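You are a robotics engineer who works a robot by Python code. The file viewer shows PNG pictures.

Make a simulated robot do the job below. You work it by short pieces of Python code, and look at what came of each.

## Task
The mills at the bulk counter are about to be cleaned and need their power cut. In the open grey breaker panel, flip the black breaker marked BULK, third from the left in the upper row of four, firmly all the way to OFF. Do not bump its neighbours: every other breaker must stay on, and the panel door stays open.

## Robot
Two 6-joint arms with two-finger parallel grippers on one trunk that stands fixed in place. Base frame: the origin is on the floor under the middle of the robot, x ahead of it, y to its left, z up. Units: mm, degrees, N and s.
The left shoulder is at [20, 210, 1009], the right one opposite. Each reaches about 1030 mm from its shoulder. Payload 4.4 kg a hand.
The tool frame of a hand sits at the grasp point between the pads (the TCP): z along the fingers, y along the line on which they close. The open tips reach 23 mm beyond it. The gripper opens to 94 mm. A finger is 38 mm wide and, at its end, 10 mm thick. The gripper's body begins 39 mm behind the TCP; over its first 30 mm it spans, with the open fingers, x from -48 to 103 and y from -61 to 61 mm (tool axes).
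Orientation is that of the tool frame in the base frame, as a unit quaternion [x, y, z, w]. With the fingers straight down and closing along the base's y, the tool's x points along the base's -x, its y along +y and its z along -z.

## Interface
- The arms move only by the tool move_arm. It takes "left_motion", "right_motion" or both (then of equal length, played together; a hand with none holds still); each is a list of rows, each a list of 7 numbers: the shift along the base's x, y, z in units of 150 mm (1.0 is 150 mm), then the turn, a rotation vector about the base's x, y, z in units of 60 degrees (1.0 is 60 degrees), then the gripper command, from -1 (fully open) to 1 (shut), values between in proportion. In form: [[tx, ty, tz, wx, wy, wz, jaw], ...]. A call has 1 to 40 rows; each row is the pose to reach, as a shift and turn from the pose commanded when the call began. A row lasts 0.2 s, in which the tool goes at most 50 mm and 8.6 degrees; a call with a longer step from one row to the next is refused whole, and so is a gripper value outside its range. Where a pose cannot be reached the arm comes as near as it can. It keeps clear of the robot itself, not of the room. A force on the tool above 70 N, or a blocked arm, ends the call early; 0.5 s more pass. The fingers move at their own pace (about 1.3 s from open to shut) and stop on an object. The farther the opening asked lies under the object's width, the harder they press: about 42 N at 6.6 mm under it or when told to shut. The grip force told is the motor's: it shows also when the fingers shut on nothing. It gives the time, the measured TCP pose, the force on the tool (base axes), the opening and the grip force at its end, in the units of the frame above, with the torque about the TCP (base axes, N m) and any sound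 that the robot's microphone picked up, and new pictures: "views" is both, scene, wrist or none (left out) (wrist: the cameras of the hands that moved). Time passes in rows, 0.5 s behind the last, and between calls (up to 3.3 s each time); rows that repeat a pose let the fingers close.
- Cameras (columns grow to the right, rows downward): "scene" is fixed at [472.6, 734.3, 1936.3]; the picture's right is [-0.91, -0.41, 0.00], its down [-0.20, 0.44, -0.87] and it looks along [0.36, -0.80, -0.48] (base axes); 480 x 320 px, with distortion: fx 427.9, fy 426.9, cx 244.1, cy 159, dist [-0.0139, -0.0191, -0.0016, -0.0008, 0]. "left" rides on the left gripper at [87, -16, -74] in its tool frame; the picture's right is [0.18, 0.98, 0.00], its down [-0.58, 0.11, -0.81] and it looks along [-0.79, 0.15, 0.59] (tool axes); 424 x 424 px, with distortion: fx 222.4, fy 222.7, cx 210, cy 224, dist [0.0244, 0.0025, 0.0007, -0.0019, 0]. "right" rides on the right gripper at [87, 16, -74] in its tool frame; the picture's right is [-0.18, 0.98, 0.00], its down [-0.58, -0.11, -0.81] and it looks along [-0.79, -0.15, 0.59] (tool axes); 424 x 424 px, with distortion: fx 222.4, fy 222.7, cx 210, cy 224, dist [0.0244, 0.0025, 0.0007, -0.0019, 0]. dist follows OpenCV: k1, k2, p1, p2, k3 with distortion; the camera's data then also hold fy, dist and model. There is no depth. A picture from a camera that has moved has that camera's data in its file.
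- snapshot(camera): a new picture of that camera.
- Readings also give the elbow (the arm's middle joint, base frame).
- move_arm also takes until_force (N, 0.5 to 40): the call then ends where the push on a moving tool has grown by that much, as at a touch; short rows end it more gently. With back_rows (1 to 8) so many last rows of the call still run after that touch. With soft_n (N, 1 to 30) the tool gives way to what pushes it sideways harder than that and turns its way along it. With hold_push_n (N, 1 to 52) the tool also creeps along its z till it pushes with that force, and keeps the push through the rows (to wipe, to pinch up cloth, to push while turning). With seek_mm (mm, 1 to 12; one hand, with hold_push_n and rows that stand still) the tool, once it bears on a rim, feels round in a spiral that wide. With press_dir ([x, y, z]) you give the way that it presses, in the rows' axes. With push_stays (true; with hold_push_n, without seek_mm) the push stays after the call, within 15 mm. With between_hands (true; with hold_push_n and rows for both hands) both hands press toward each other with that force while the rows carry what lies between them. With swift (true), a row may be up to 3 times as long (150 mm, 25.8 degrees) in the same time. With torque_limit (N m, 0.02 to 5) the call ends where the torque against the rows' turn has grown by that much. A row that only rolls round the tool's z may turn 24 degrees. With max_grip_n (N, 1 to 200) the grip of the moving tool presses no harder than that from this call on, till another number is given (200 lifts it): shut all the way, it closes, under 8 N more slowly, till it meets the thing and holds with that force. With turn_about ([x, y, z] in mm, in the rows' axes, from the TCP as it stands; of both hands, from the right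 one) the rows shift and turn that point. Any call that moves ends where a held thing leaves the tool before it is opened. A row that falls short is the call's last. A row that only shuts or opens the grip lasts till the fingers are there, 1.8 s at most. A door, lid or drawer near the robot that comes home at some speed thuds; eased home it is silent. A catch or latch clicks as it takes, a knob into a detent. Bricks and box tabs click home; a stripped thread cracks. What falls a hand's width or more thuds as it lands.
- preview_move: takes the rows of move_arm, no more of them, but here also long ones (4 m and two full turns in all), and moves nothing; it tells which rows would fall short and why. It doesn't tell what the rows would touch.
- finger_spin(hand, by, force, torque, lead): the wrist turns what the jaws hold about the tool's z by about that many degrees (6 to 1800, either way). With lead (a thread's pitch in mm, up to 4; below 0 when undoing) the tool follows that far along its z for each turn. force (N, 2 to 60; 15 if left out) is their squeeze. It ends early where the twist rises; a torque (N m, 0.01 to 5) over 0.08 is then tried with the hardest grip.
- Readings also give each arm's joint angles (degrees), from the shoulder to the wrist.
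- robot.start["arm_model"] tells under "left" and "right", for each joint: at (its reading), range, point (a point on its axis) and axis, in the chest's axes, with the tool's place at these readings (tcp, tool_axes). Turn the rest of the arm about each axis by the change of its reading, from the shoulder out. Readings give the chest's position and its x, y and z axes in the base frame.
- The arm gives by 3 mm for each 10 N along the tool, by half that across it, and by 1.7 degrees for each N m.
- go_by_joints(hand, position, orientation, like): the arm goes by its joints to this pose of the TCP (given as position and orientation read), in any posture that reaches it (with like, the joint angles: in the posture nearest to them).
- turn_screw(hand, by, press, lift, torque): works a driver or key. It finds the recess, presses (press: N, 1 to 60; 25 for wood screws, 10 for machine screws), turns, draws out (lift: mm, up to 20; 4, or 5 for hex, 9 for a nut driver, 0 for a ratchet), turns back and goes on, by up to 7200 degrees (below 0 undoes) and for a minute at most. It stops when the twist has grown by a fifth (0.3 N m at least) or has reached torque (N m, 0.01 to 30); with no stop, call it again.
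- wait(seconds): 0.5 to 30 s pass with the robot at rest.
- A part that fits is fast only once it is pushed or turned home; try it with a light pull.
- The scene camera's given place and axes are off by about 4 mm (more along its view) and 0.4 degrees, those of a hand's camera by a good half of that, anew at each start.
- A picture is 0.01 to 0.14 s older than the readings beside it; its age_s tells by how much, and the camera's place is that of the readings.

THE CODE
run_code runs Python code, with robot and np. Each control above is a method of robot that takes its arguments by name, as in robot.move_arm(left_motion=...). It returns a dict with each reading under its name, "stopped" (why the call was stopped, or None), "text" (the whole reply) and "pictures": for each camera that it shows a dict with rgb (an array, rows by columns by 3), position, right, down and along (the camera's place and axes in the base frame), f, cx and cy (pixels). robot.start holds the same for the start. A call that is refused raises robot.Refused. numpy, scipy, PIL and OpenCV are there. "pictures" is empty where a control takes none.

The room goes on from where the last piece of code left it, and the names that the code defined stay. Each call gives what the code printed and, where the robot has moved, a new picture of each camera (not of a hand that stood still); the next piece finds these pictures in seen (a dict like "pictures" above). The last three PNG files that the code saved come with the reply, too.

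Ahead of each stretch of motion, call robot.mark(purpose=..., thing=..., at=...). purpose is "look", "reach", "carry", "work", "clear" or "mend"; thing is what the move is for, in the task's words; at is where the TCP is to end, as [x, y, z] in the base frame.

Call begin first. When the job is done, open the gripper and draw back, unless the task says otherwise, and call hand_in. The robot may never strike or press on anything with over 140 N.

Request:
begin()

```text
The code runs in /workdir/runs/start0.
time_s: 0.0
left_position: [394.2, 215.3, 1461.8]
left_orientation: [-0.001, 1.0, -0.002, 0.0]
left_wrist_force: [0.0, -0.8, -0.1]
left_torque: [0.03, -0.01, 0.0]
left_grip_width: 94.0
left_grasp_force: 0.1
left_joint angles: [-38.5, 3.8, 0.0, 75.4, -16.8, 112.7, 33.6]
left_elbow: [77.5, 323.1, 1461.2]
right_position: [413.8, -176.0, 1462.4]
right_orientation: [0.0, 1.0, 0.001, 0.0]
right_wrist_force: [-0.1, 0.0, 0.4]
right_torque: [0.02, 0.02, -0.02]
right_grip_width: 94.0
right_grasp_force: 0.0
right_joint angles: [-40.6, 7.9, 0.0, 72.3, -16.3, 112.3, 36.1]
right_elbow: [96.9, -303.0, 1460.3]
chest position: [0.6, -0.8, 1008.7]
chest axes: [[1.0, 0.0, 0.0], [0.0, 1.0, 0.0], [0.0, 0.0, 1.0]]
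at 0 s; pictures: scene, right, left
```

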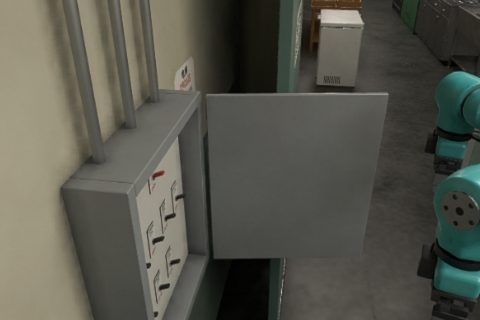

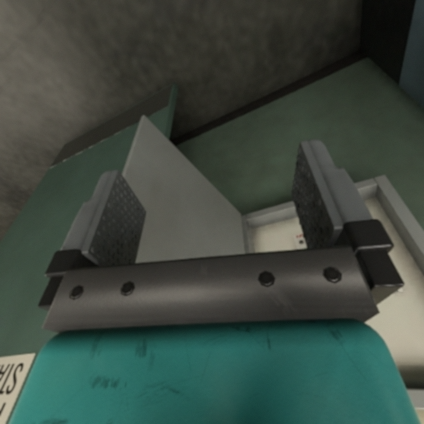

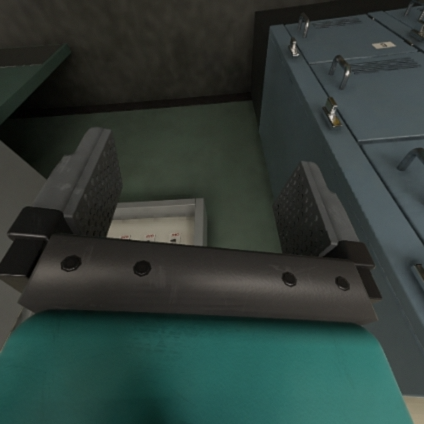

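```python
from PIL import Image
import cv2
s=robot.start
print(s.keys())
for k,p in s['pictures'].items():
    print(k,{a:b for a,b in p.items() if a!='rgb'})
    Image.fromarray(p['rgb']).resize((p['rgb'].shape[1]*3,p['rgb'].shape[0]*3),Image.BICUBIC).save(f'{k}0.png')
print(s['arm_model'])
```

```text
dict_keys(['stopped', 'text', 'time_s', 'left_position', 'left_orientation', 'left_wrist_force', 'left_torque', 'left_grip_width', 'left_grasp_force', 'left_joint angles', 'left_elbow', 'right_position', 'right_orientation', 'right_wrist_force', 'right_torque', 'right_grip_width', 'right_grasp_force', 'right_joint angles', 'right_elbow', 'chest position', 'chest axes', 'pictures', 'arm_model'])
scene {'position': array([ 472.6,  734.3, 1936.3]), 'right': array([-0.9121, -0.4099,  0.    ]), 'down': array([-0.1985,  0.4417, -0.8749]), 'along': array([ 0.3586, -0.7981, -0.4843]), 'f': 427.9, 'cx': 244.1, 'cy': 159.0, 'fy': 426.9, 'dist': array([-0.0139, -0.0191, -0.0016, -0.0008,  0.    ]), 'model': 'radial', 'age_s': 0.049}
right {'position': array([ 325.5, -157.7, 1536.9]), 'right': array([1.854e-01, 9.827e-01, 2.000e-04]), 'down': array([ 0.5814, -0.1099,  0.8062]), 'along': array([ 0.7923, -0.1494, -0.5916]), 'f': 222.4, 'cx': 210.0, 'cy': 224.0, 'fy': 222.7, 'dist': array([ 0.0244,  0.0025,  0.0007, -0.0019,  0.    ]), 'model': 'radial', 'age_s': 0.03}
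left {'position': array([ 306.7,  197.2, 1535.2]), 'right': array([-0.1852,  0.9827, -0.0014]), 'down': array([0.5825, 0.1109, 0.8052]), 'along': array([ 0.7915,  0.1483, -0.593 ]), 'f': 222.4, 'cx': 210.0, 'cy': 224.0, 'fy': 222.7, 'dist': array([ 0.0244,  0.0025,  0.0007, -0.0019,  0.    ]), 'model': 'radial', 'age_s': 0.051}
{'left': {'at': [-38.49, 3.79, 0.0, 75.35, -16.82, 112.66, 33.59], 'range': [[-129.0, 129.0], [-84.0, 118.0], [0.0, 0.0], [2.0, 147.0], [-164.0, 164.0], [-115.0, 115.0], [-172.0, 172.0]], 'point': [[20.0, 148.4, -167.7], [20.0, 209.6, 0.0], [27.2, 252.2, 133.5], [76.2, 326.7, 451.1], [161.3, 284.6, 533.1], [393.9, 215.1, 630.4], [393.9, 215.0, 560.4]], 'axis': [[0.0, 0.3429, 0.9394], [0.6224, 0.7352, -0.2684], [0.0, 0.0, 0.0], [0.6224, 0.7352, -0.2684], [-0.7687, 0.5096, -0.3866], [0.5531, 0.8331, -0.0016], [-0.0003, 0.0021, 1.0]], 'slides': [False, False, False, False, False, False, False], 'tcp': [394.0, 214.8, 453.4], 'tool_axes': [[-1.0, -0.0002, -0.0003], [-0.0002, 1.0, -0.0021], [0.0003, -0.0021, -1.0]]}, 'right': {'at': [-40.63, 7.88, 0.0, 72.3, -16.27, 112.26, 36.1], 'range': [[-129.0, 129.0], [-84.0, 118.0], [0.0, 0.0], [2.0, 147.0], [-164.0, 164.0], [-115.0, 115.0], [-172.0, 172.0]], 'point': [[20.0, -148.4, -167.7], [20.0, -209.6, 0.0], [34.6, -245.5, 134.8], [99.5, -302.5, 453.2], [182.8, -256.1, 534.7], [412.8, -176.1, 630.4], [412.8, -176.0, 560.4]], 'axis': [[0.0, 0.3429, -0.9394], [-0.6512, 0.7129, 0.2602], [0.0, 0.0, 0.0], [-0.6512, 0.7129, 0.2602], [0.7478, 0.5442, 0.3802], [-0.5888, 0.8083, 0.0011], [0.0006, 0.0018, -1.0]], 'slides': [False, False, False, False, False, False, False], 'tcp': [412.9, -175.8, 453.4], 'tool_axes': [[-1.0, 0.0005, -0.0006], [0.0005, 1.0, 0.0018], [0.0006, 0.0018, -1.0]]}}
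at 0 s; pictures: scene0.png, right0.png, left0.png
```

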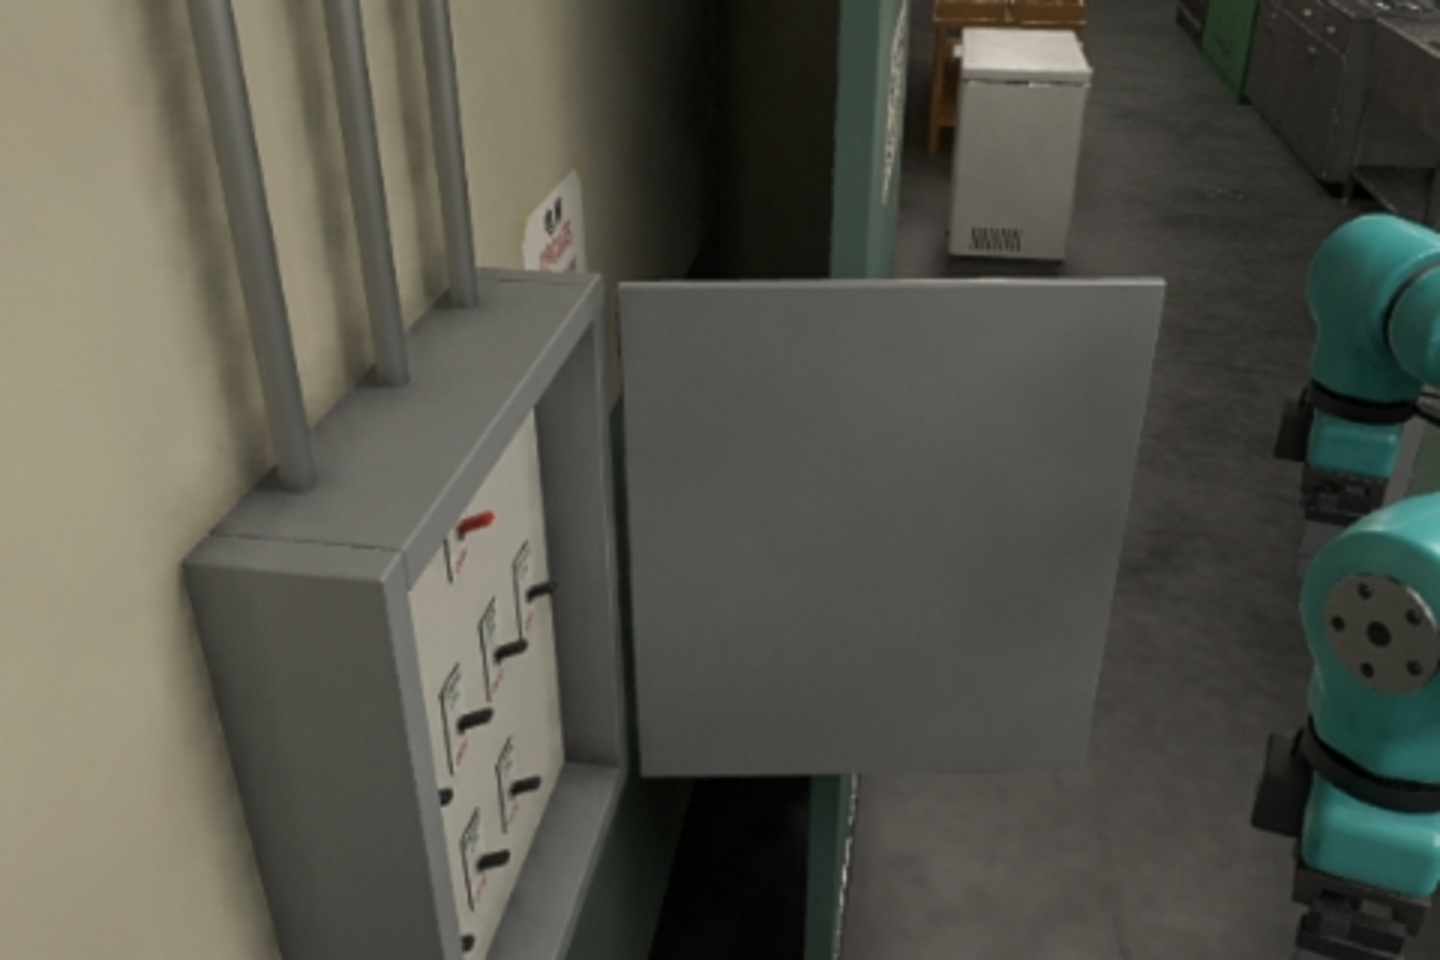

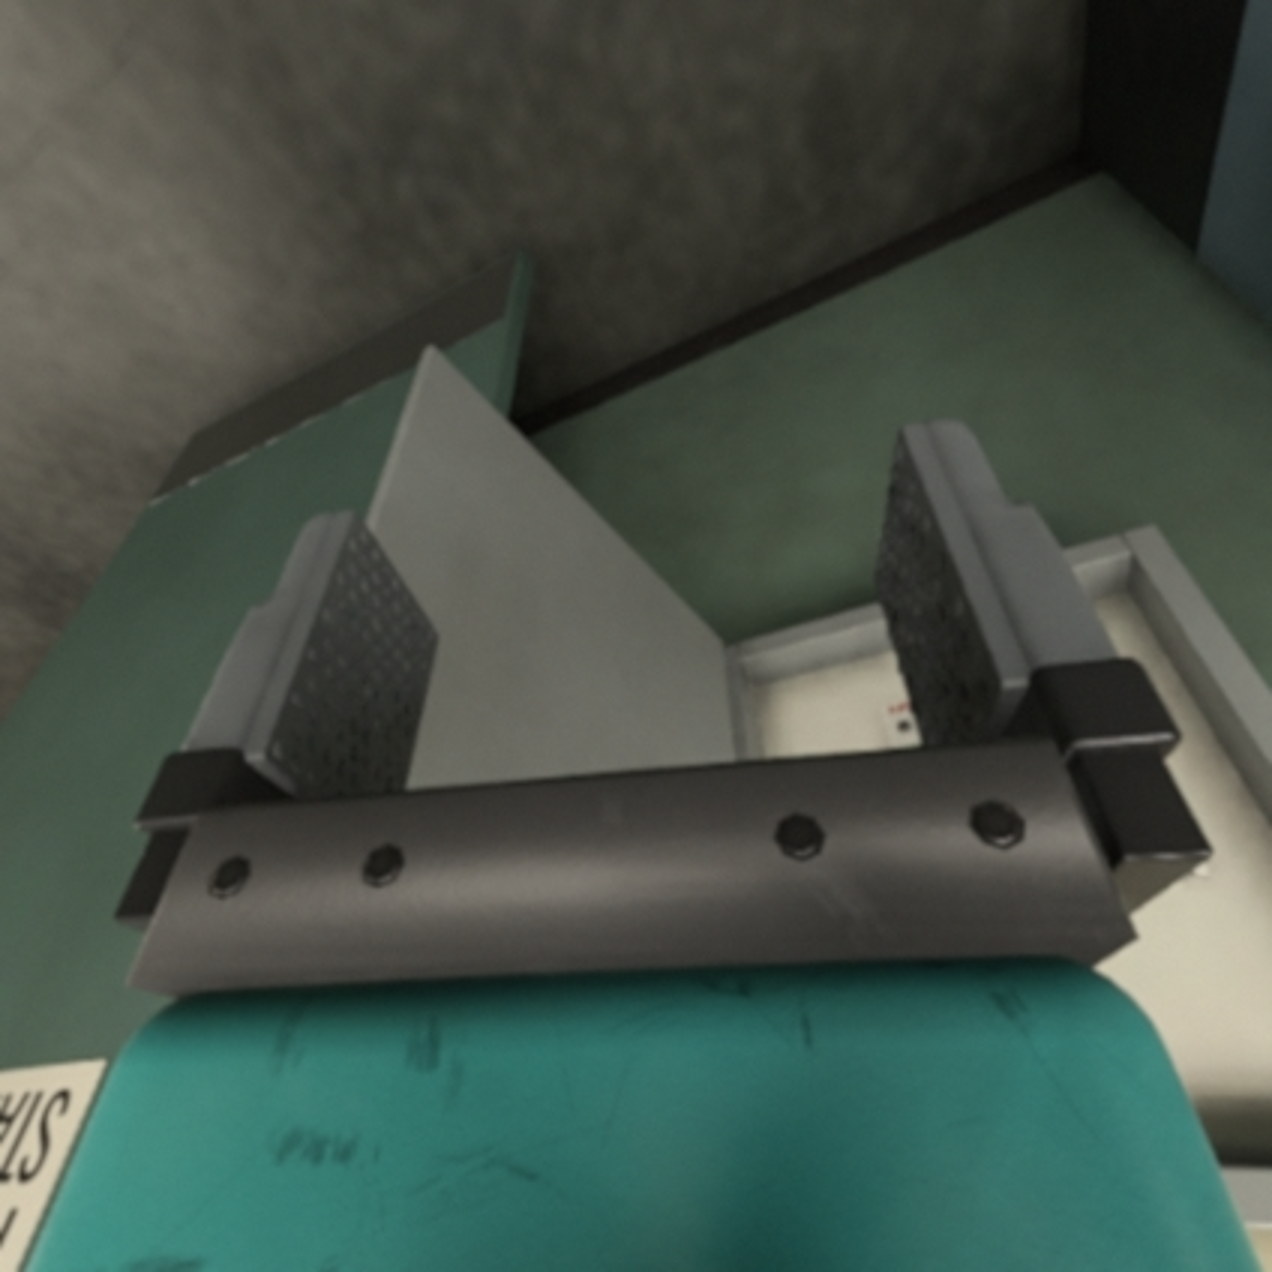

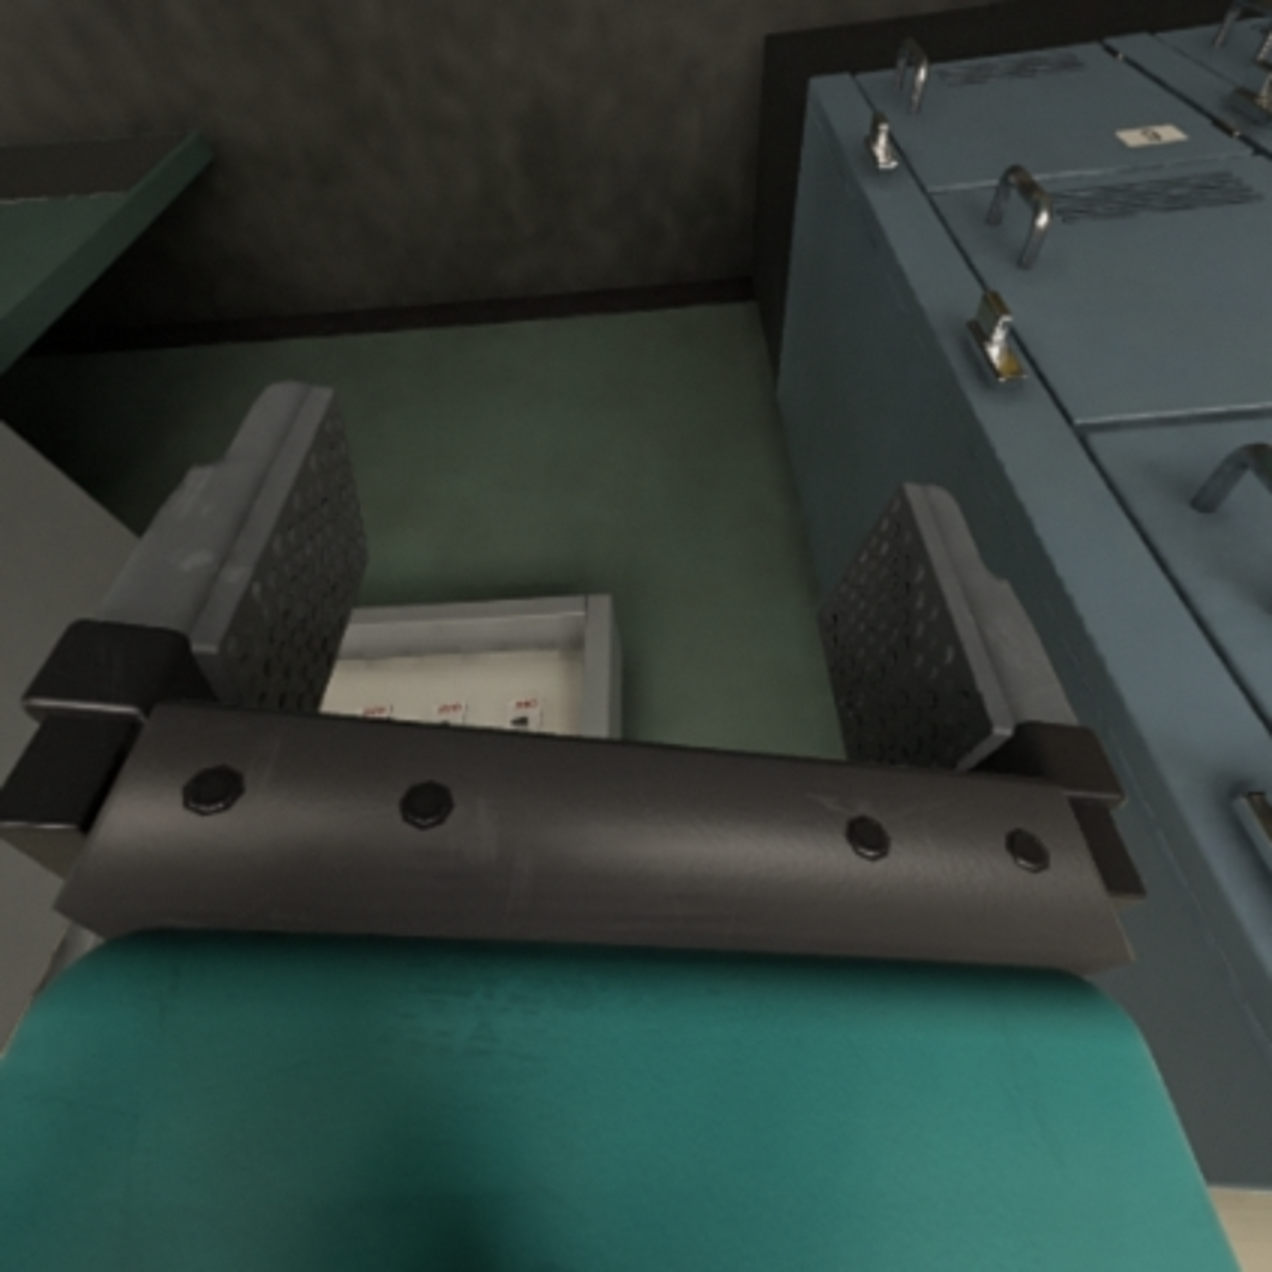

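```python
from scipy.spatial.transform import Rotation as Rot
def Kmat(p): return np.array([[p['f'],0,p['cx']],[0,p['fy'],p['cy']],[0,0,1.]])
def ray(p,u,v):
    x,y=cv2.undistortPoints(np.array([[[u,v]]],float),Kmat(p),np.array(p['dist']))[0,0]
    d=x*np.array(p['right'])+y*np.array(p['down'])+np.array(p['along'])
    return np.array(p['position'],float),d/np.linalg.norm(d)
def tri(*rays):
    A=np.zeros((3,3));b=np.zeros(3)
    for o,d in rays:
        M=np.eye(3)-np.outer(d,d);A+=M;b+=M@o
    X=np.linalg.solve(A,b)
    return X.round(1),[round(float(np.linalg.norm(np.cross(X-o,d))),1) for o,d in rays]
def proj(p,X):
    R=np.array([p['right'],p['down'],p['along']]);c=R@(np.array(X,float)-p['position'])
    return cv2.projectPoints(c.reshape(1,1,3),np.zeros(3),np.zeros(3),Kmat(p),np.array(p['dist']))[0].ravel()
def onplane(r,ax,val):
    o,d=r;return (o+d*(val-o[ax])/d[ax]).round(1)
P0=s['pictures'];S,L,R_=P0['scene'],P0['left'],P0['right']
def r3(p,u,v,k=3): return ray(p,(u+.5)/k-.5,(v+.5)/k-.5)
print('door low outer',tri(r3(S,1083,768),r3(R_,430,347)))
print('panel low right',tri(r3(S,627,772),r3(R_,730,648)))
print('panel low left',tri(r3(L,610,596),r3(R_,1155,527)))
print('inner low right',tri(r3(S,567,762),r3(R_,757,682)))
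im=Image.fromarray(S['rgb']).crop((120,140,220,320)).resize((700,1260),Image.BICUBIC);im.save('c.png')
```

```text
door low outer (array([ 562.9, -361.8, 1015.2]), [4.6, 4.6])
panel low right (array([ 995.5, -157. , 1014.5]), [0.4, 0.4])
panel low left (array([ 876.3,  278.3, 1008.5]), [6.0, 6.0])
inner low right (array([1049.3, -127.3, 1032.9]), [0.6, 0.6])
at 0 s; pictures: c.png
```

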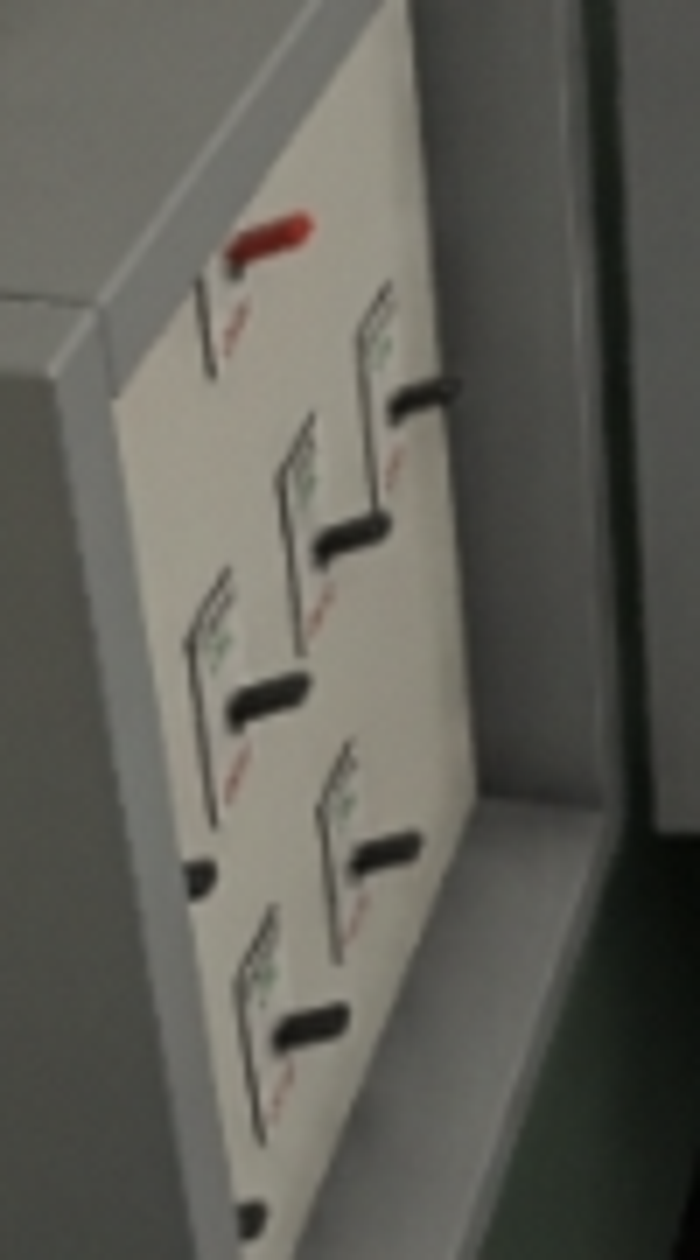

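```python
o,d=r3(S,602,276)
t=np.dot(np.array([995.5,-157])-o[:2],d[:2])/np.dot(d[:2],d[:2]);TR=o+t*d;print('top right',TR)
TL=onplane(r3(S,385,578),2,TR[2]);print('top left',TL)
print('top left back',onplane(r3(S,185,566),2,TR[2]),'top right back',onplane(r3(S,478,268),2,TR[2]))
print('door top',onplane(r3(S,620,284),2,TR[2]),onplane(r3(S,1163,281),2,TR[2]))
u=(TL-TR);u/=np.linalg.norm(u);print(u,np.degrees(np.arctan2(-u[0],u[1])))
print('floor line L',onplane(r3(L,750,280),2,0),onplane(r3(L,200,322),2,0))
print('floor line R',onplane(r3(R_,1080,152),2,0),onplane(r3(R_,520,415),2,0))
n=np.array([u[1],-u[0],0])
def hit(r,p0,n):
    o,d=r;return (o+d*np.dot(p0-o,n)/np.dot(d,n)).round(1)
p0=np.array([1049.3,-127.3,1032.9])
def rc(u_,v_): return ray(S,120+(u_+.5)/7-.5,140+(v_+.5)/7-.5)
for nm,b,tp in [('main',(232,258),(308,226)),('u4',(393,412),(455,388)),('u3',(320,550),(385,524)),('u2',(232,715),(305,686)),('l3',(355,865),(418,845)),('l2',(278,1038),(345,1017))]:
    print(nm,hit(rc(*b),p0-n*4,n),hit(rc(*tp),p0-n*34,n))
```

```text
top right [ 994.42014055 -157.63176628 1562.19668664]
top left [ 872.4  292.9 1562.2]
top left back [ 977.5  327.8 1562.2] top right back [1100.9 -131.5 1562.2]
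door top [ 971.4 -147.  1562.2] [ 561.5 -339.7 1562.2]
[-2.61417712e-01  9.65225766e-01  7.09858296e-06] 15.154200811630677
floor line L [910.9 569.9   0. ] [1233.2 -611.3   -0. ]
floor line R [926.  584.2   0. ] [1242.6 -617.2    0. ]
main [ 989.6   77.8 1443.2] [ 958.2   78.8 1463.2]
u4 [1024.5  -51.2 1294.5] [ 991.9  -45.3 1318. ]
u3 [1001.6   33.5 1294.4] [ 969.1   38.6 1319. ]
u2 [ 977.7  121.7 1294.8] [ 946.5  122.2 1317.9]
l3 [1001.5   33.9 1146.6] [ 969.5   37.2 1171.3]
l2 [ 978.2  119.9 1146.5] [ 946.6  121.7 1171.6]
at 0 s; pictures: none, as the robot has not moved
```

```python
def ori(yaw,pitch,roll=0):
    R0=np.array([[0,0,1],[0,1,0],[-1,0,0]],float)  # columns: x=-Z, y=Y, z=X
    return Rot.from_euler('z',yaw,degrees=True)*Rot.from_euler('y',-pitch,degrees=True)*Rot.from_matrix(R0)*Rot.from_euler('z',roll,degrees=True)
curP=np.array(s['left_position']);curR=Rot.from_quat(s['left_orientation'])
def row(P,R,jaw,P0=None,R0=None):
    P0=curP if P0 is None else P0;R0=curR if R0 is None else R0
    return list((np.array(P)-P0)/150)+list(np.degrees((R*R0.inv()).as_rotvec())/60)+[jaw]
for yaw,pitch in [(15,0),(0,0),(15,10),(10,10),(5,10),(0,10),(15,15),(10,15),(5,15),(10,20)]:
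    R=ori(yaw,pitch)
    c=np.array([984,29,1330.]);P=c-R.apply([19,0,23])
    w=P-R.apply([0,0,177]);
    r=robot.preview_move(left_motion=[row(P-n*150,R,1),row(P,R,1),row(P-[0,0,45],R,1)])
    print(yaw,pitch,P.round(),np.linalg.norm(w-[20.6,208.8,1008.7]).round(),r['text'])
```

```text
15 0 [ 962.   23. 1349.] 873.0 left hand would fall short: row 2 (row 2: the arm is stretched; short by 26.0 mm and 0.0 degrees; no clear posture reaches the last pose from here)
0 0 [ 961.   29. 1349.] 855.0 every row is in reach
15 10 [ 959.   22. 1345.] 860.0 left hand would fall short: row 2 (row 2: the arm is stretched; short by 11.0 mm and 0.0 degrees; another posture of the arm reaches the last pose)
10 10 [ 958.   24. 1345.] 852.0 every row is in reach
5 10 [ 958.   27. 1345.] 846.0 every row is in reach
0 10 [ 958.   29. 1345.] 841.0 every row is in reach
15 15 [ 958.   22. 1342.] 856.0 left hand would fall short: row 2 (row 2: the arm is stretched; short by 6.0 mm and 0.0 degrees; another posture of the arm reaches the last pose)
10 15 [ 957.   24. 1342.] 848.0 every row is in reach
5 15 [ 957.   27. 1342.] 842.0 every row is in reach
10 20 [ 956.   24. 1340.] 845.0 every row is in reach
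at 0 s; pictures: scene
```

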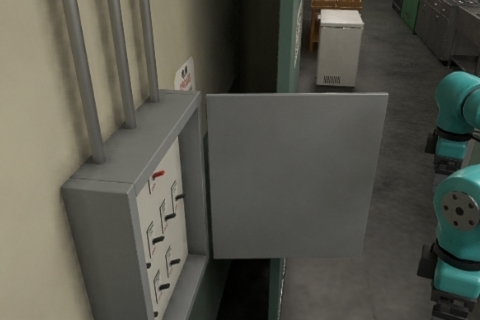

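```python
from scipy.optimize import least_squares
from scipy.spatial.transform import Slerp
M=s['arm_model']['left'];CH=np.array(s['chest position'])
def fk(q):
    R=Rot.identity();t=np.zeros(3);pts=[]
    for i in range(7):
        a=np.array(M['axis'][i]);p=np.array(M['point'][i]);pts.append(R.apply(p)+t+CH)
        if not a.any(): continue
        Ri=Rot.from_rotvec(a/np.linalg.norm(a)*np.radians(q[i]-M['at'][i]))
        t=t+R.apply(p-Ri.apply(p));R=R*Ri
    return R.apply(M['tcp'])+t+CH,R*Rot.from_matrix(np.array(M['tool_axes']).T),pts
def ik(P,R,q0):
    def f(q):
        p,r,_=fk(q);return np.r_[p-P,(r*R.inv()).as_rotvec()*300,(q-q0)*0.01]
    r=least_squares(f,q0);return r.x,np.linalg.norm(r.fun[:6])
def seg(Pa,Ra,Pb,Rb,N,ease=True):
    sl=Slerp([0,1],Rot.concatenate([Ra,Rb]));out=[]
    for i in range(1,N+1):
        t=i/N
        if ease: t=0.5*t+0.5*(3*t*t-2*t**3)
        out.append((np.array(Pa)+(np.array(Pb)-Pa)*t,sl(min(t,1))))
    return out
W1=(np.array([850,45,1330.]),ori(3,-15))
W2=(np.array([958,28,1347.]),ori(3,10))
W3=(np.array([958,28,1300.]),ori(3,10))
q=np.array(s['left_joint angles'],float)
for P,R in seg(curP,curR,*W1,14)+seg(*W1,*W2,6)+seg(*W2,*W3,3):
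    q,e=ik(P,R,q);print(P.round(),q.round(),round(e,1),fk(q)[2][3].round())
```

```text
[ 414.  208. 1456.] [-38.   5.  -0.  76. -19. 108.  33.] 0.0 [  83.  322. 1460.]
[ 439.  198. 1449.] [-38.   6.   0.  77. -21. 103.  33.] 0.0 [  92.  315. 1460.]
[ 470.  187. 1440.] [-37.   8.   0.  77. -24.  96.  33.] 0.0 [ 103.  308. 1460.]
[ 504.  174. 1430.] [-36.  10.   0.  78. -27.  89.  33.] 0.0 [ 116.  299. 1459.]
[ 542.  160. 1419.] [-35.  12.   0.  79. -31.  81.  35.] 0.0 [ 131.  290. 1458.]
[ 582.  145. 1408.] [-34.  14.   0.  80. -35.  72.  37.] 0.0 [ 148.  279. 1455.]
[ 622.  130. 1396.] [-33.  17.   0.  81. -40.  63.  41.] 0.0 [ 168.  268. 1451.]
[ 663.  115. 1384.] [-32.  20.   0.  82. -47.  55.  45.] 0.0 [ 190.  256. 1444.]
[ 702.  100. 1373.] [-30.  23.   0.  82. -55.  47.  52.] 0.0 [ 214.  245. 1435.]
[ 740.   86. 1362.] [-28.  27.   0.  82. -65.  41.  60.] 0.0 [ 239.  234. 1423.]
[ 774.   73. 1352.] [-27.  31.   0.  80. -77.  36.  70.] 0.0 [ 266.  225. 1409.]
[ 805.   62. 1343.] [-25.  34.   0.  78. -87.  33.  79.] 0.0 [ 291.  216. 1393.]
[ 830.   52. 1336.] [-23.  38.   0.  75. -97.  31.  87.] 0.0 [ 313.  209. 1376.]
[ 850.   45. 1330.] [ -22.   41.    0.   72. -104.   30.   93.] 0.0 [ 330.  202. 1361.]
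[ 863.   43. 1332.] [ -21.   42.    0.   70. -109.   30.   97.] 0.0 [ 342.  200. 1351.]
[ 882.   40. 1335.] [ -20.   45.    0.   66. -117.   29.  103.] 0.0 [ 358.  195. 1334.]
[ 904.   36. 1338.] [ -19.   49.    0.   60. -125.   28.  109.] 0.0 [ 379.  188. 1311.]
[ 926.   33. 1342.] [ -18.   53.    0.   52. -132.   27.  113.] 0.0 [ 400.  178. 1283.]
[ 945.   30. 1345.] [ -17.   58.    0.   43. -136.   25.  116.] 0.0 [ 421.  165. 1250.]
[ 958.   28. 1347.] [ -17.   63.    0.   34. -137.   23.  116.] 0.0 [ 437.  152. 1219.]
[ 958.   28. 1333.] [ -16.   62.    0.   37. -141.   25.  121.] 0.0 [ 435.  159. 1223.]
[ 958.   28. 1314.] [ -16.   61.    0.   41. -146.   27.  126.] 0.0 [ 434.  166. 1226.]
[ 958.   28. 1300.] [ -15.   61.    0.   43. -149.   28.  129.] 0.0 [ 434.  170. 1227.]
at 0 s; pictures: none, as the robot has not moved
```

```python
def go(path,jaw=1,**kw):
    global curP,curR
    jaws=jaw if hasattr(jaw,'__len__') else [jaw]*len(path)
    rows=[row(P,R,j) for (P,R),j in zip(path,jaws)]
    r=robot.move_arm(left_motion=rows,**kw)
    if r['stopped'] is None: curP,curR=np.array(path[-1][0],float),path[-1][1]
    else: curP,curR=np.array(r['left_position']),Rot.from_quat(r['left_orientation'])
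    print(r['text']);return r
def big(p,name,box=None,k=3):
    im=Image.fromarray(p['rgb'])
    if box: im=im.crop(box)
    im.resize((im.width*k,im.height*k),Image.BICUBIC).save(name)
W1=(np.array([860,40,1348.]),ori(3,-16))
robot.mark(purpose='reach',thing='black breaker marked BULK',at=W1[0].tolist())
path=seg(curP,curR,*W1,15)
r1=go(path,jaw=[min(1,-1+2*(i+1)/8) for i in range(15)],views='both')
L1=r1['pictures']['left'];big(L1,'l1.png');big(r1['pictures']['scene'],'s1.png')
```

```text
time_s: 3.5
left_position: [859.9, 37.3, 1348.6]
left_orientation: [-0.021, 0.798, 0.017, 0.602]
left_wrist_force: [0.2, -0.6, 0.3]
left_torque: [0.0, -0.02, 0.01]
left_grip_width: 0.0
left_grasp_force: 32.5
left_joint angles: [-24.0, 42.9, 0.0, 65.6, -93.5, 31.3, 82.1]
left_elbow: [340.3, 183.4, 1352.3]
right_position: [413.9, -176.0, 1462.4]
right_orientation: [0.0, 1.0, 0.001, 0.0]
right_wrist_force: [-0.2, -0.5, -0.6]
right_torque: [0.01, 0.01, 0.0]
right_grip_width: 94.0
right_grasp_force: 0.0
right_joint angles: [-40.6, 7.9, 0.0, 72.3, -16.3, 112.3, 36.1]
right_elbow: [96.9, -303.0, 1460.3]
left joints allow a turn about the tool's z of: [250.0, -90.0]
chest position: [0.7, -0.8, 1008.7]
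chest axes: [[1.0, 0.0001, -0.0001], [-0.0001, 1.0, 0.0], [0.0001, 0.0, 1.0]]
at 4 s; pictures: scene, left, l1.png, s1.png
```

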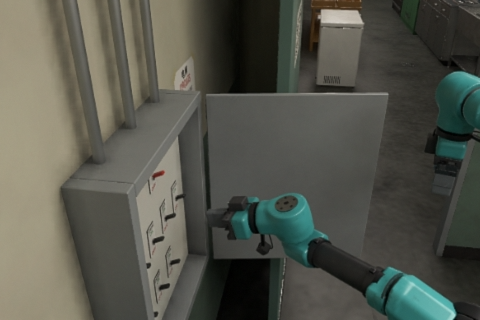

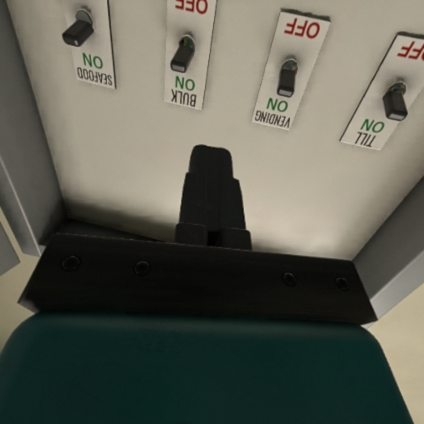

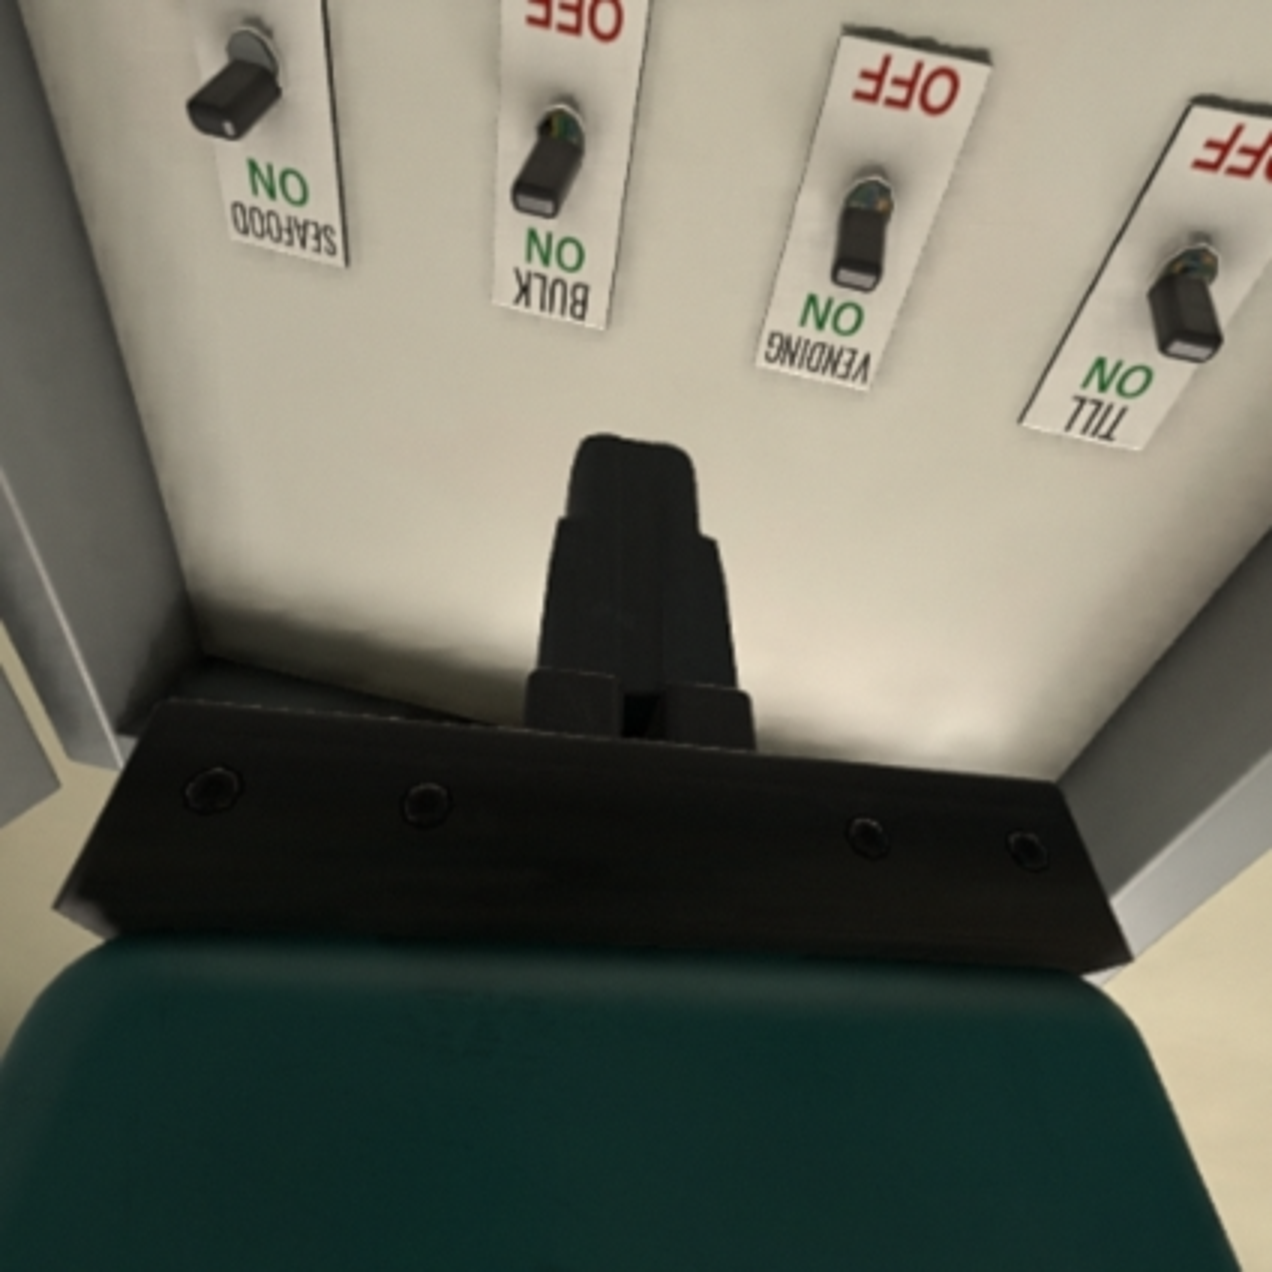

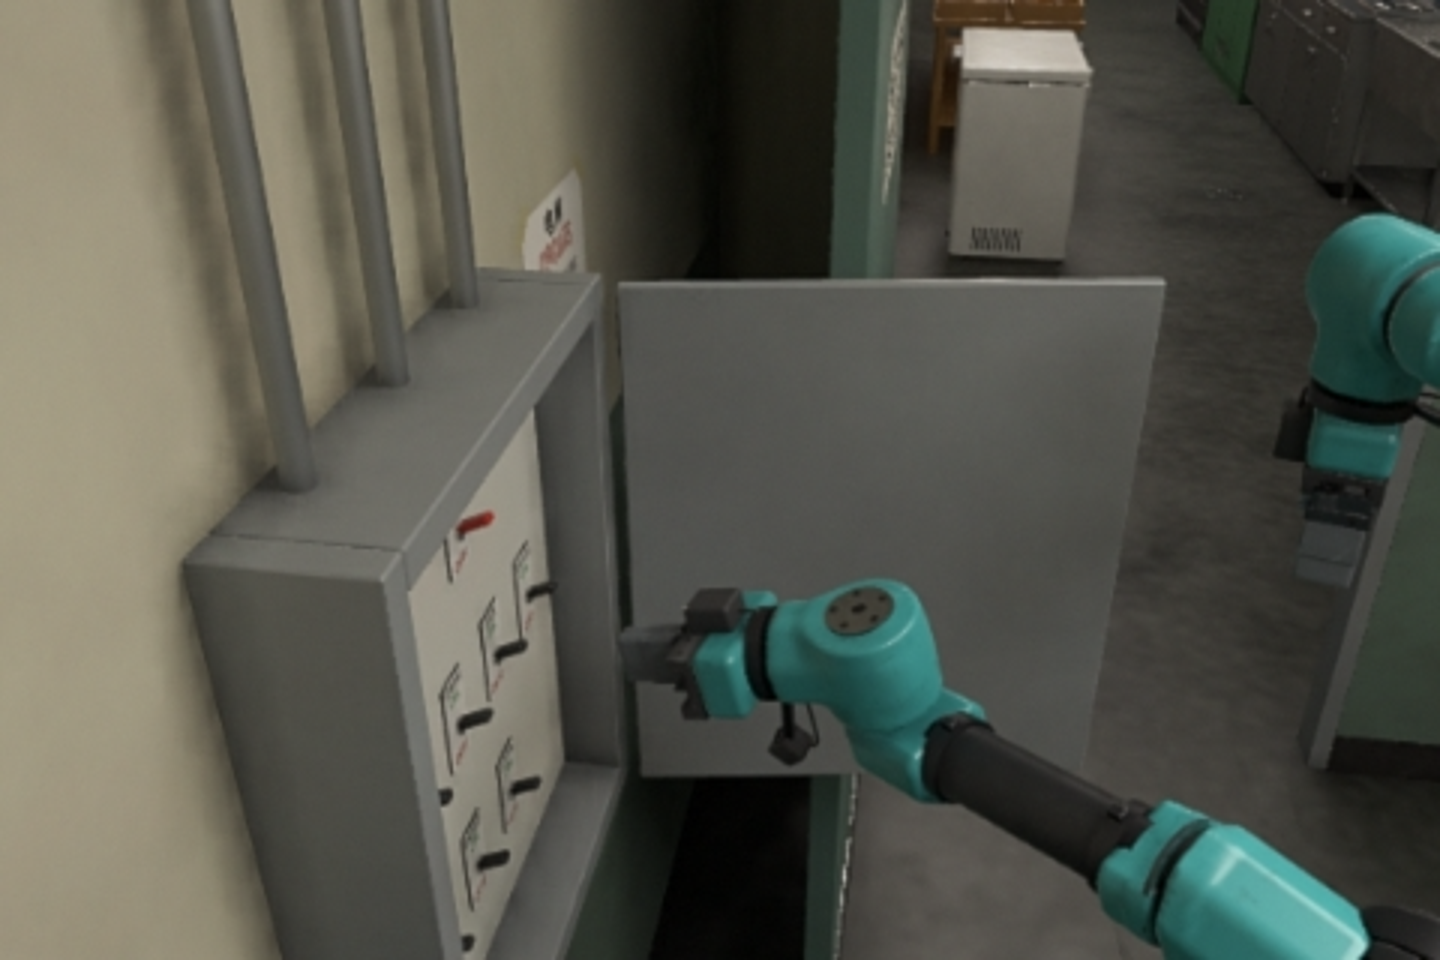

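```python
rr=robot.snapshot(camera='left');L1b=rr['pictures']['left'];print(rr['text'][:300]);print(L1['position'],L1b['position'])
big(L1b,'l1b.png',(140,0,260,170),7)
for nm,sb,st,lb,lt in [('u4',(393,412),(452,388),(252,52),(213,120)),('u3',(320,552),(383,524),(562,122),(535,203)),('u2',(232,717),(303,686),(870,192),(855,277))]:
    print(nm,'base',tri(rc(*sb),r3(L1,*lb)),'tip',tri(rc(*st),r3(L1,*lt)))
print('plate TL u3',tri(rc(281,475),r3(L1,605,330)),'TR',tri(rc(315,405),r3(L1,492,305)))
print('plate TL u2',tri(rc(190,635),r3(L1,868,391)),'BL',tri(rc(217,828),r3(L1,992,65)))
Pm=np.array(r1['left_position']);Rm=Rot.from_quat(r1['left_orientation'])
for pt in ([19,0,23],[19,10,23],[19,-10,23],[-19,10,23],[15,0,23],[19,0,20]):
    X=Pm+Rm.apply(pt);print(pt,(proj(L1,X)+.5)*3,(proj(S,X)+.5)*3)
big(r1['pictures']['scene'],'s1c.png',(150,180,270,270),9)
```

```text
taken
[ 766.6   15.7 1285. ] [ 766.6   15.7 1285. ]
u4 base (array([1034. ,  -64.6, 1283.5]), [0.1, 0.1]) tip (array([1008.9,  -68.9, 1299. ]), [0.1, 0.1])
u3 base (array([1011.2,   21. , 1281.9]), [0.1, 0.1]) tip (array([ 986.1,   15.6, 1299.2]), [0.6, 0.6])
u2 base (array([ 989.4,  107.3, 1280.6]), [1.3, 1.3]) tip (array([ 963.6,  100.5, 1298.2]), [1.8, 1.8])
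plate TL u3 (array([1008.7,   40.8, 1330.3]), [0.6, 0.6]) TR (array([1020. ,    3.1, 1331.9]), [0.5, 0.5])
plate TL u2 (array([ 986. ,  126.5, 1330. ]), [1.0, 1.0]) BL (array([ 985.6,  127.3, 1250.8]), [2.5, 2.5])
[19, 0, 23] [655.15419277 460.16496841] [626.54690002 668.43721644]
[19, 10, 23] [712.05253633 469.43319074] [620.99288515 675.81858725]
[19, -10, 23] [596.70205495 450.57045321] [632.01121268 661.17462946]
[-19, 10, 23] [662.99458827 613.98670983] [606.52993588 634.36473114]
[15, 0, 23] [650.28488143 479.40215654] [625.06536002 664.15543762]
[19, 0, 20] [655.49718534 471.31350797] [629.87411253 668.40719171]
at 4 s; pictures: l1b.png, s1c.png
```

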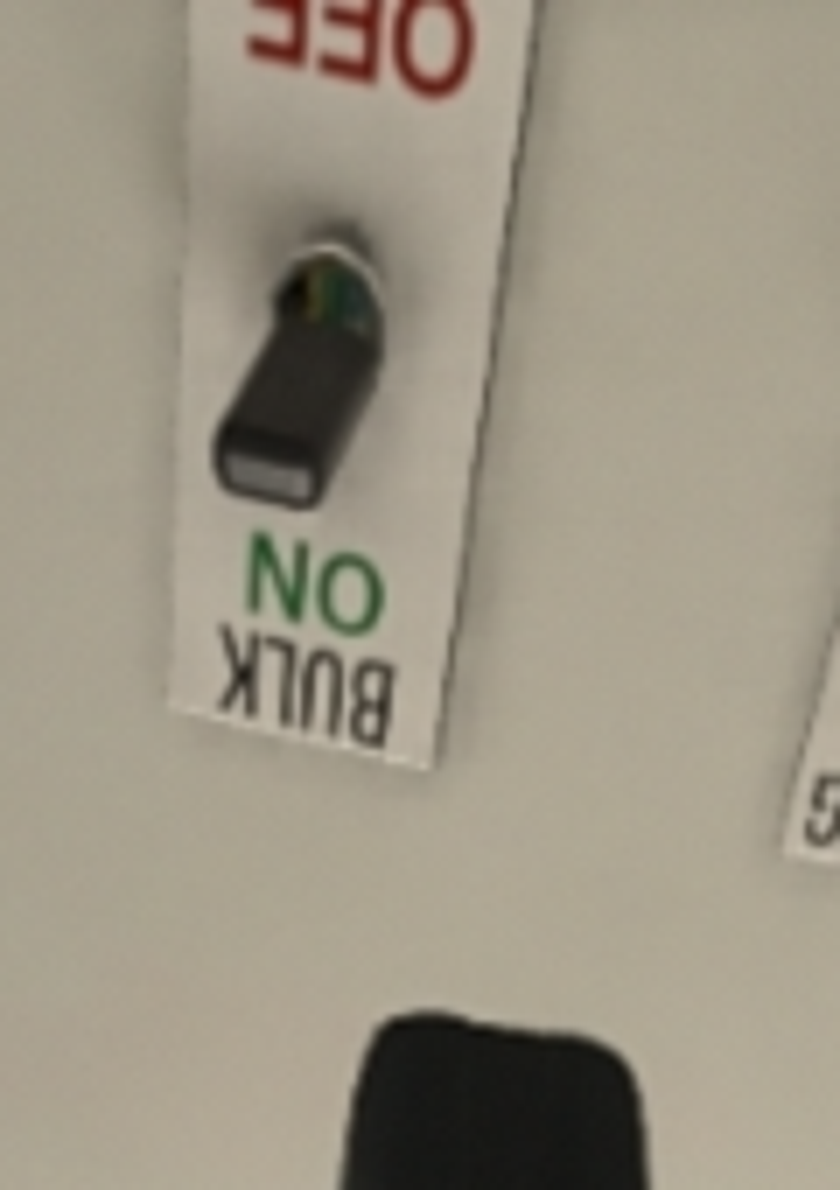

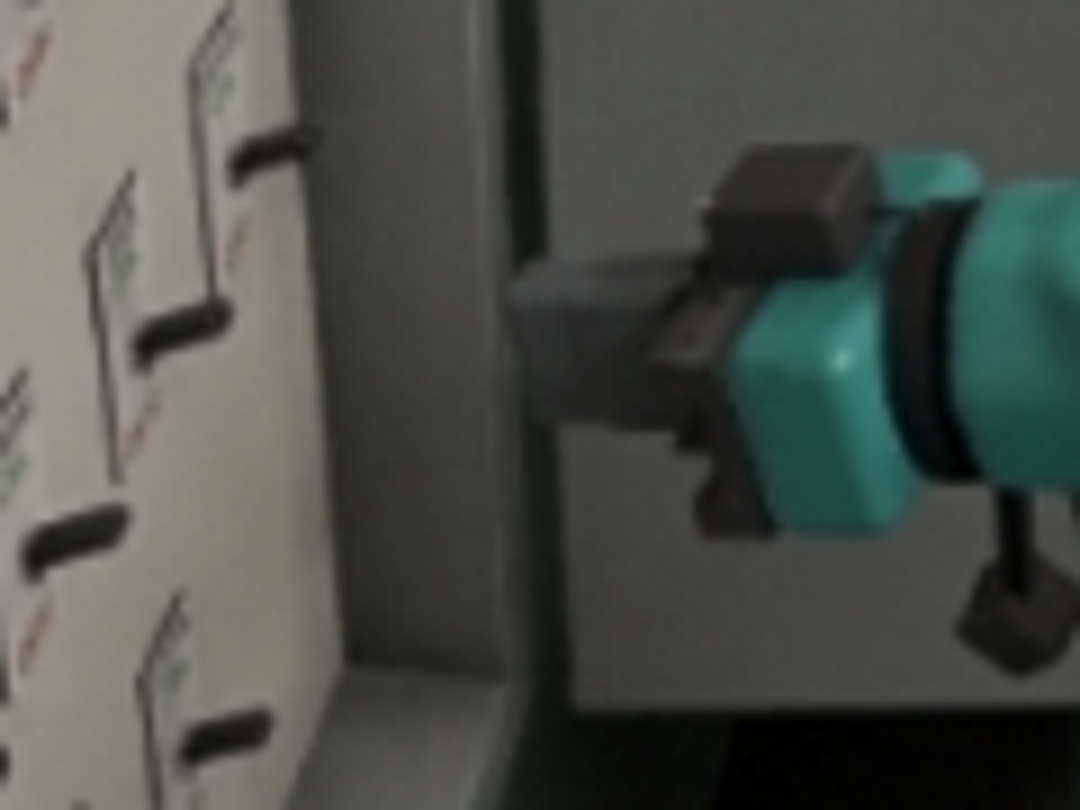

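```python
def toolray(p,Pm,Rm,u_,v_,k=3):
    o,d=r3(p,u_,v_,k);return Rm.inv().apply(o-Pm),Rm.inv().apply(d)
Ps,Rs=np.array(s['left_position']),Rot.from_quat(s['left_orientation'])
for nm,a,b in [('tip near',(333,391),(905,484)),('tip far',(368,560),(820,612)),('pad root near',(215,652),(1000,735))]:
    o,d1=toolray(L,Ps,Rs,*a);_,d2=toolray(L,Ps,Rs,*b)
    t=np.linalg.lstsq(np.c_[-d1,d2],np.array([0,94,0.]),rcond=None)[0]
    print(nm,o.round(1),(o+d1*t[0]).round(1),(o+d2*t[1]).round(1))
for a in [(637,441),(642,692),(578,445),(694,460)]:
    print(a,onplane(toolray(L1,Pm,Rm,*a),0,20))
print(fk(r1['left_joint angles'])[0],Pm)
q1=np.array(r1['left_joint angles'],float)
for yaw,pitch in [(3,15),(0,15),(0,10),(-3,10),(-3,15),(-5,5),(-10,5),(0,20)]:
    R=ori(yaw,pitch);c=np.array([997,19,1310.]);P=c-R.apply([19,0,23])
    q=q1.copy();out=[]
    pth=seg(curP,curR,P-[35,0,-3],R,6)+seg(P-[35,0,-3],R,P,R,3)+seg(P,R,P-[0,0,40],R,3)
    for i,(p_,r_) in enumerate(pth):
        q,e=ik(p_,r_,q)
        if i in (5,8,11): out.append((q[3:].round().tolist(),round(e,1)))
    print(yaw,pitch,P.round(),np.linalg.norm(P-R.apply([0,0,177])-[20.6,208.8,1008.7]).round(1),out,robot.preview_move(left_motion=[row(*x,1) for x in pth])['text'])
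```

```text
tip near [ 87.5 -18.2 -73.3] [ 23.4 -51.8  21.5] [23.5 42.2 21.5]
tip far [ 87.5 -18.2 -73.3] [-13.  -51.5  22.4] [-12.2  42.4  23.3]
pad root near [ 87.5 -18.2 -73.3] [ 23.2 -51.6 -28.4] [ 23.   42.4 -28.5]
(637, 441) [20.  -3.2 25.9]
(642, 692) [ 20.   -2.8 -25.9]
(578, 445) [ 20.  -13.1  22.1]
(694, 460) [20.   6.6 23.3]
[ 860.24080333   36.77993148 1348.56717989] [ 859.9   37.3 1348.6]
3 15 [ 970.   18. 1322.] 847.3 [([48.0, -156.0, 33.0, 135.0], np.float64(0.0)), ([27.0, -147.0, 24.0, 125.0], np.float64(0.0)), ([36.0, -156.0, 29.0, 135.0], np.float64(0.0))] every row is in reach
0 15 [ 970.   19. 1322.] 844.7 [([48.0, -161.0, 30.0, 140.0], np.float64(0.0)), ([28.0, -154.0, 21.0, 132.0], np.float64(0.0)), ([36.0, -162.0, 27.0, 141.0], np.float64(0.0))] every row is in reach
0 10 [ 971.   19. 1325.] 848.4 [([48.0, -152.0, 27.0, 132.0], np.float64(0.0)), ([28.0, -139.0, 19.0, 118.0], np.float64(0.0)), ([37.0, -152.0, 23.0, 132.0], np.float64(0.0))] every row is in reach
-3 10 [ 971.   20. 1325.] 846.4 [([48.0, -158.0, 24.0, 138.0], np.float64(0.0)), ([29.0, -146.0, 15.0, 126.0], np.float64(0.0)), ([37.0, -159.0, 20.0, 139.0], np.float64(0.0))] every row is in reach
-3 15 [ 970.   20. 1322.] 842.7 [([47.0, -167.0, 28.0, 146.0], np.float64(0.0)), ([28.0, -161.0, 18.0, 140.0], np.float64(0.0)), ([36.0, -169.0, 24.0, 148.0], np.float64(0.0))] left hand would fall short: row 12 (row 12: joint 4 at its end (1 is at the shoulder); short by 13.0 mm and 1.0 degrees; another posture of the arm reaches the last pose)
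-5 5 [ 973.   21. 1327.] 850.9 [([47.0, -150.0, 18.0, 130.0], np.float64(0.0)), ([29.0, -127.0, 12.0, 107.0], np.float64(0.0)), ([36.0, -150.0, 15.0, 130.0], np.float64(0.0))] every row is in reach
-10 5 [ 973.   23. 1327.] 849.6 [([44.0, -166.0, 11.0, 147.0], np.float64(0.0)), ([27.0, -138.0, 4.0, 119.0], np.float64(0.0)), ([31.0, -172.0, 6.0, 152.0], np.float64(0.0))] every row is in reach
0 20 [ 969.   19. 1320.] 842.8 [([47.0, -167.0, 35.0, 146.0], np.float64(0.0)), ([26.0, -164.0, 24.0, 142.0], np.float64(0.0)), ([35.0, -169.0, 30.0, 147.0], np.float64(0.0))] left hand would fall short: row 11, 12 (row 11: joint 4 at its end (1 is at the shoulder); short by 17.0 mm and 0.0 degrees; another posture of the arm reaches the last pose)
at 4 s; pictures: scene
```

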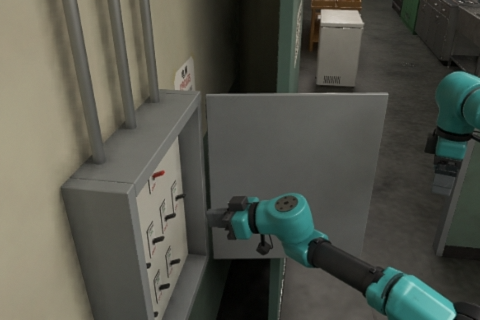

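```python
RW=ori(0,12)
P2=np.array([968,16,1316.])-RW.apply([19,0,23])
robot.mark(purpose='reach',thing='black breaker marked BULK',at=P2.round(1).tolist())
r2=go(seg(curP,curR,P2,RW,6),views='both')
L2=robot.snapshot(camera='left')['pictures']['left'];S2=r2['pictures']['scene']
big(L2,'l2.png');big(S2,'s2c.png',(150,180,270,270),9);big(L2,'l2b.png',(150,20,280,190),7)
print(P2,L2['position'])
```

```text
time_s: 5.2
left_position: [940.7, 16.2, 1330.6]
left_orientation: [-0.001, 0.629, 0.001, 0.778]
left_wrist_force: [0.2, -0.4, 0.2]
left_torque: [0.01, 0.02, 0.0]
left_grip_width: 0.0
left_grasp_force: 32.4
left_joint angles: [-15.9, 58.0, 0.0, 45.0, -153.5, 27.1, 133.2]
left_elbow: [421.3, 175.4, 1245.3]
right_position: [413.7, -176.0, 1462.4]
right_orientation: [0.0, 1.0, 0.001, 0.0]
right_wrist_force: [-0.6, 0.5, 0.3]
right_torque: [-0.01, -0.01, 0.03]
right_grip_width: 94.0
right_grasp_force: 0.1
right_joint angles: [-40.6, 7.9, 0.0, 72.3, -16.3, 112.3, 36.1]
right_elbow: [96.9, -303.0, 1460.3]
left joints allow a turn about the tool's z of: [300.0, -40.0]
chest position: [0.6, -0.8, 1008.7]
chest axes: [[1.0, 0.0, 0.0], [0.0, 1.0, 0.0], [0.0, 0.0, 1.0]]
[ 941.55228306   16.         1329.80283553] [ 8.8600e+02 -8.0000e-01  1.2289e+03]
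at 5 s; pictures: scene, left, l2.png, s2c.png, l2b.png
```

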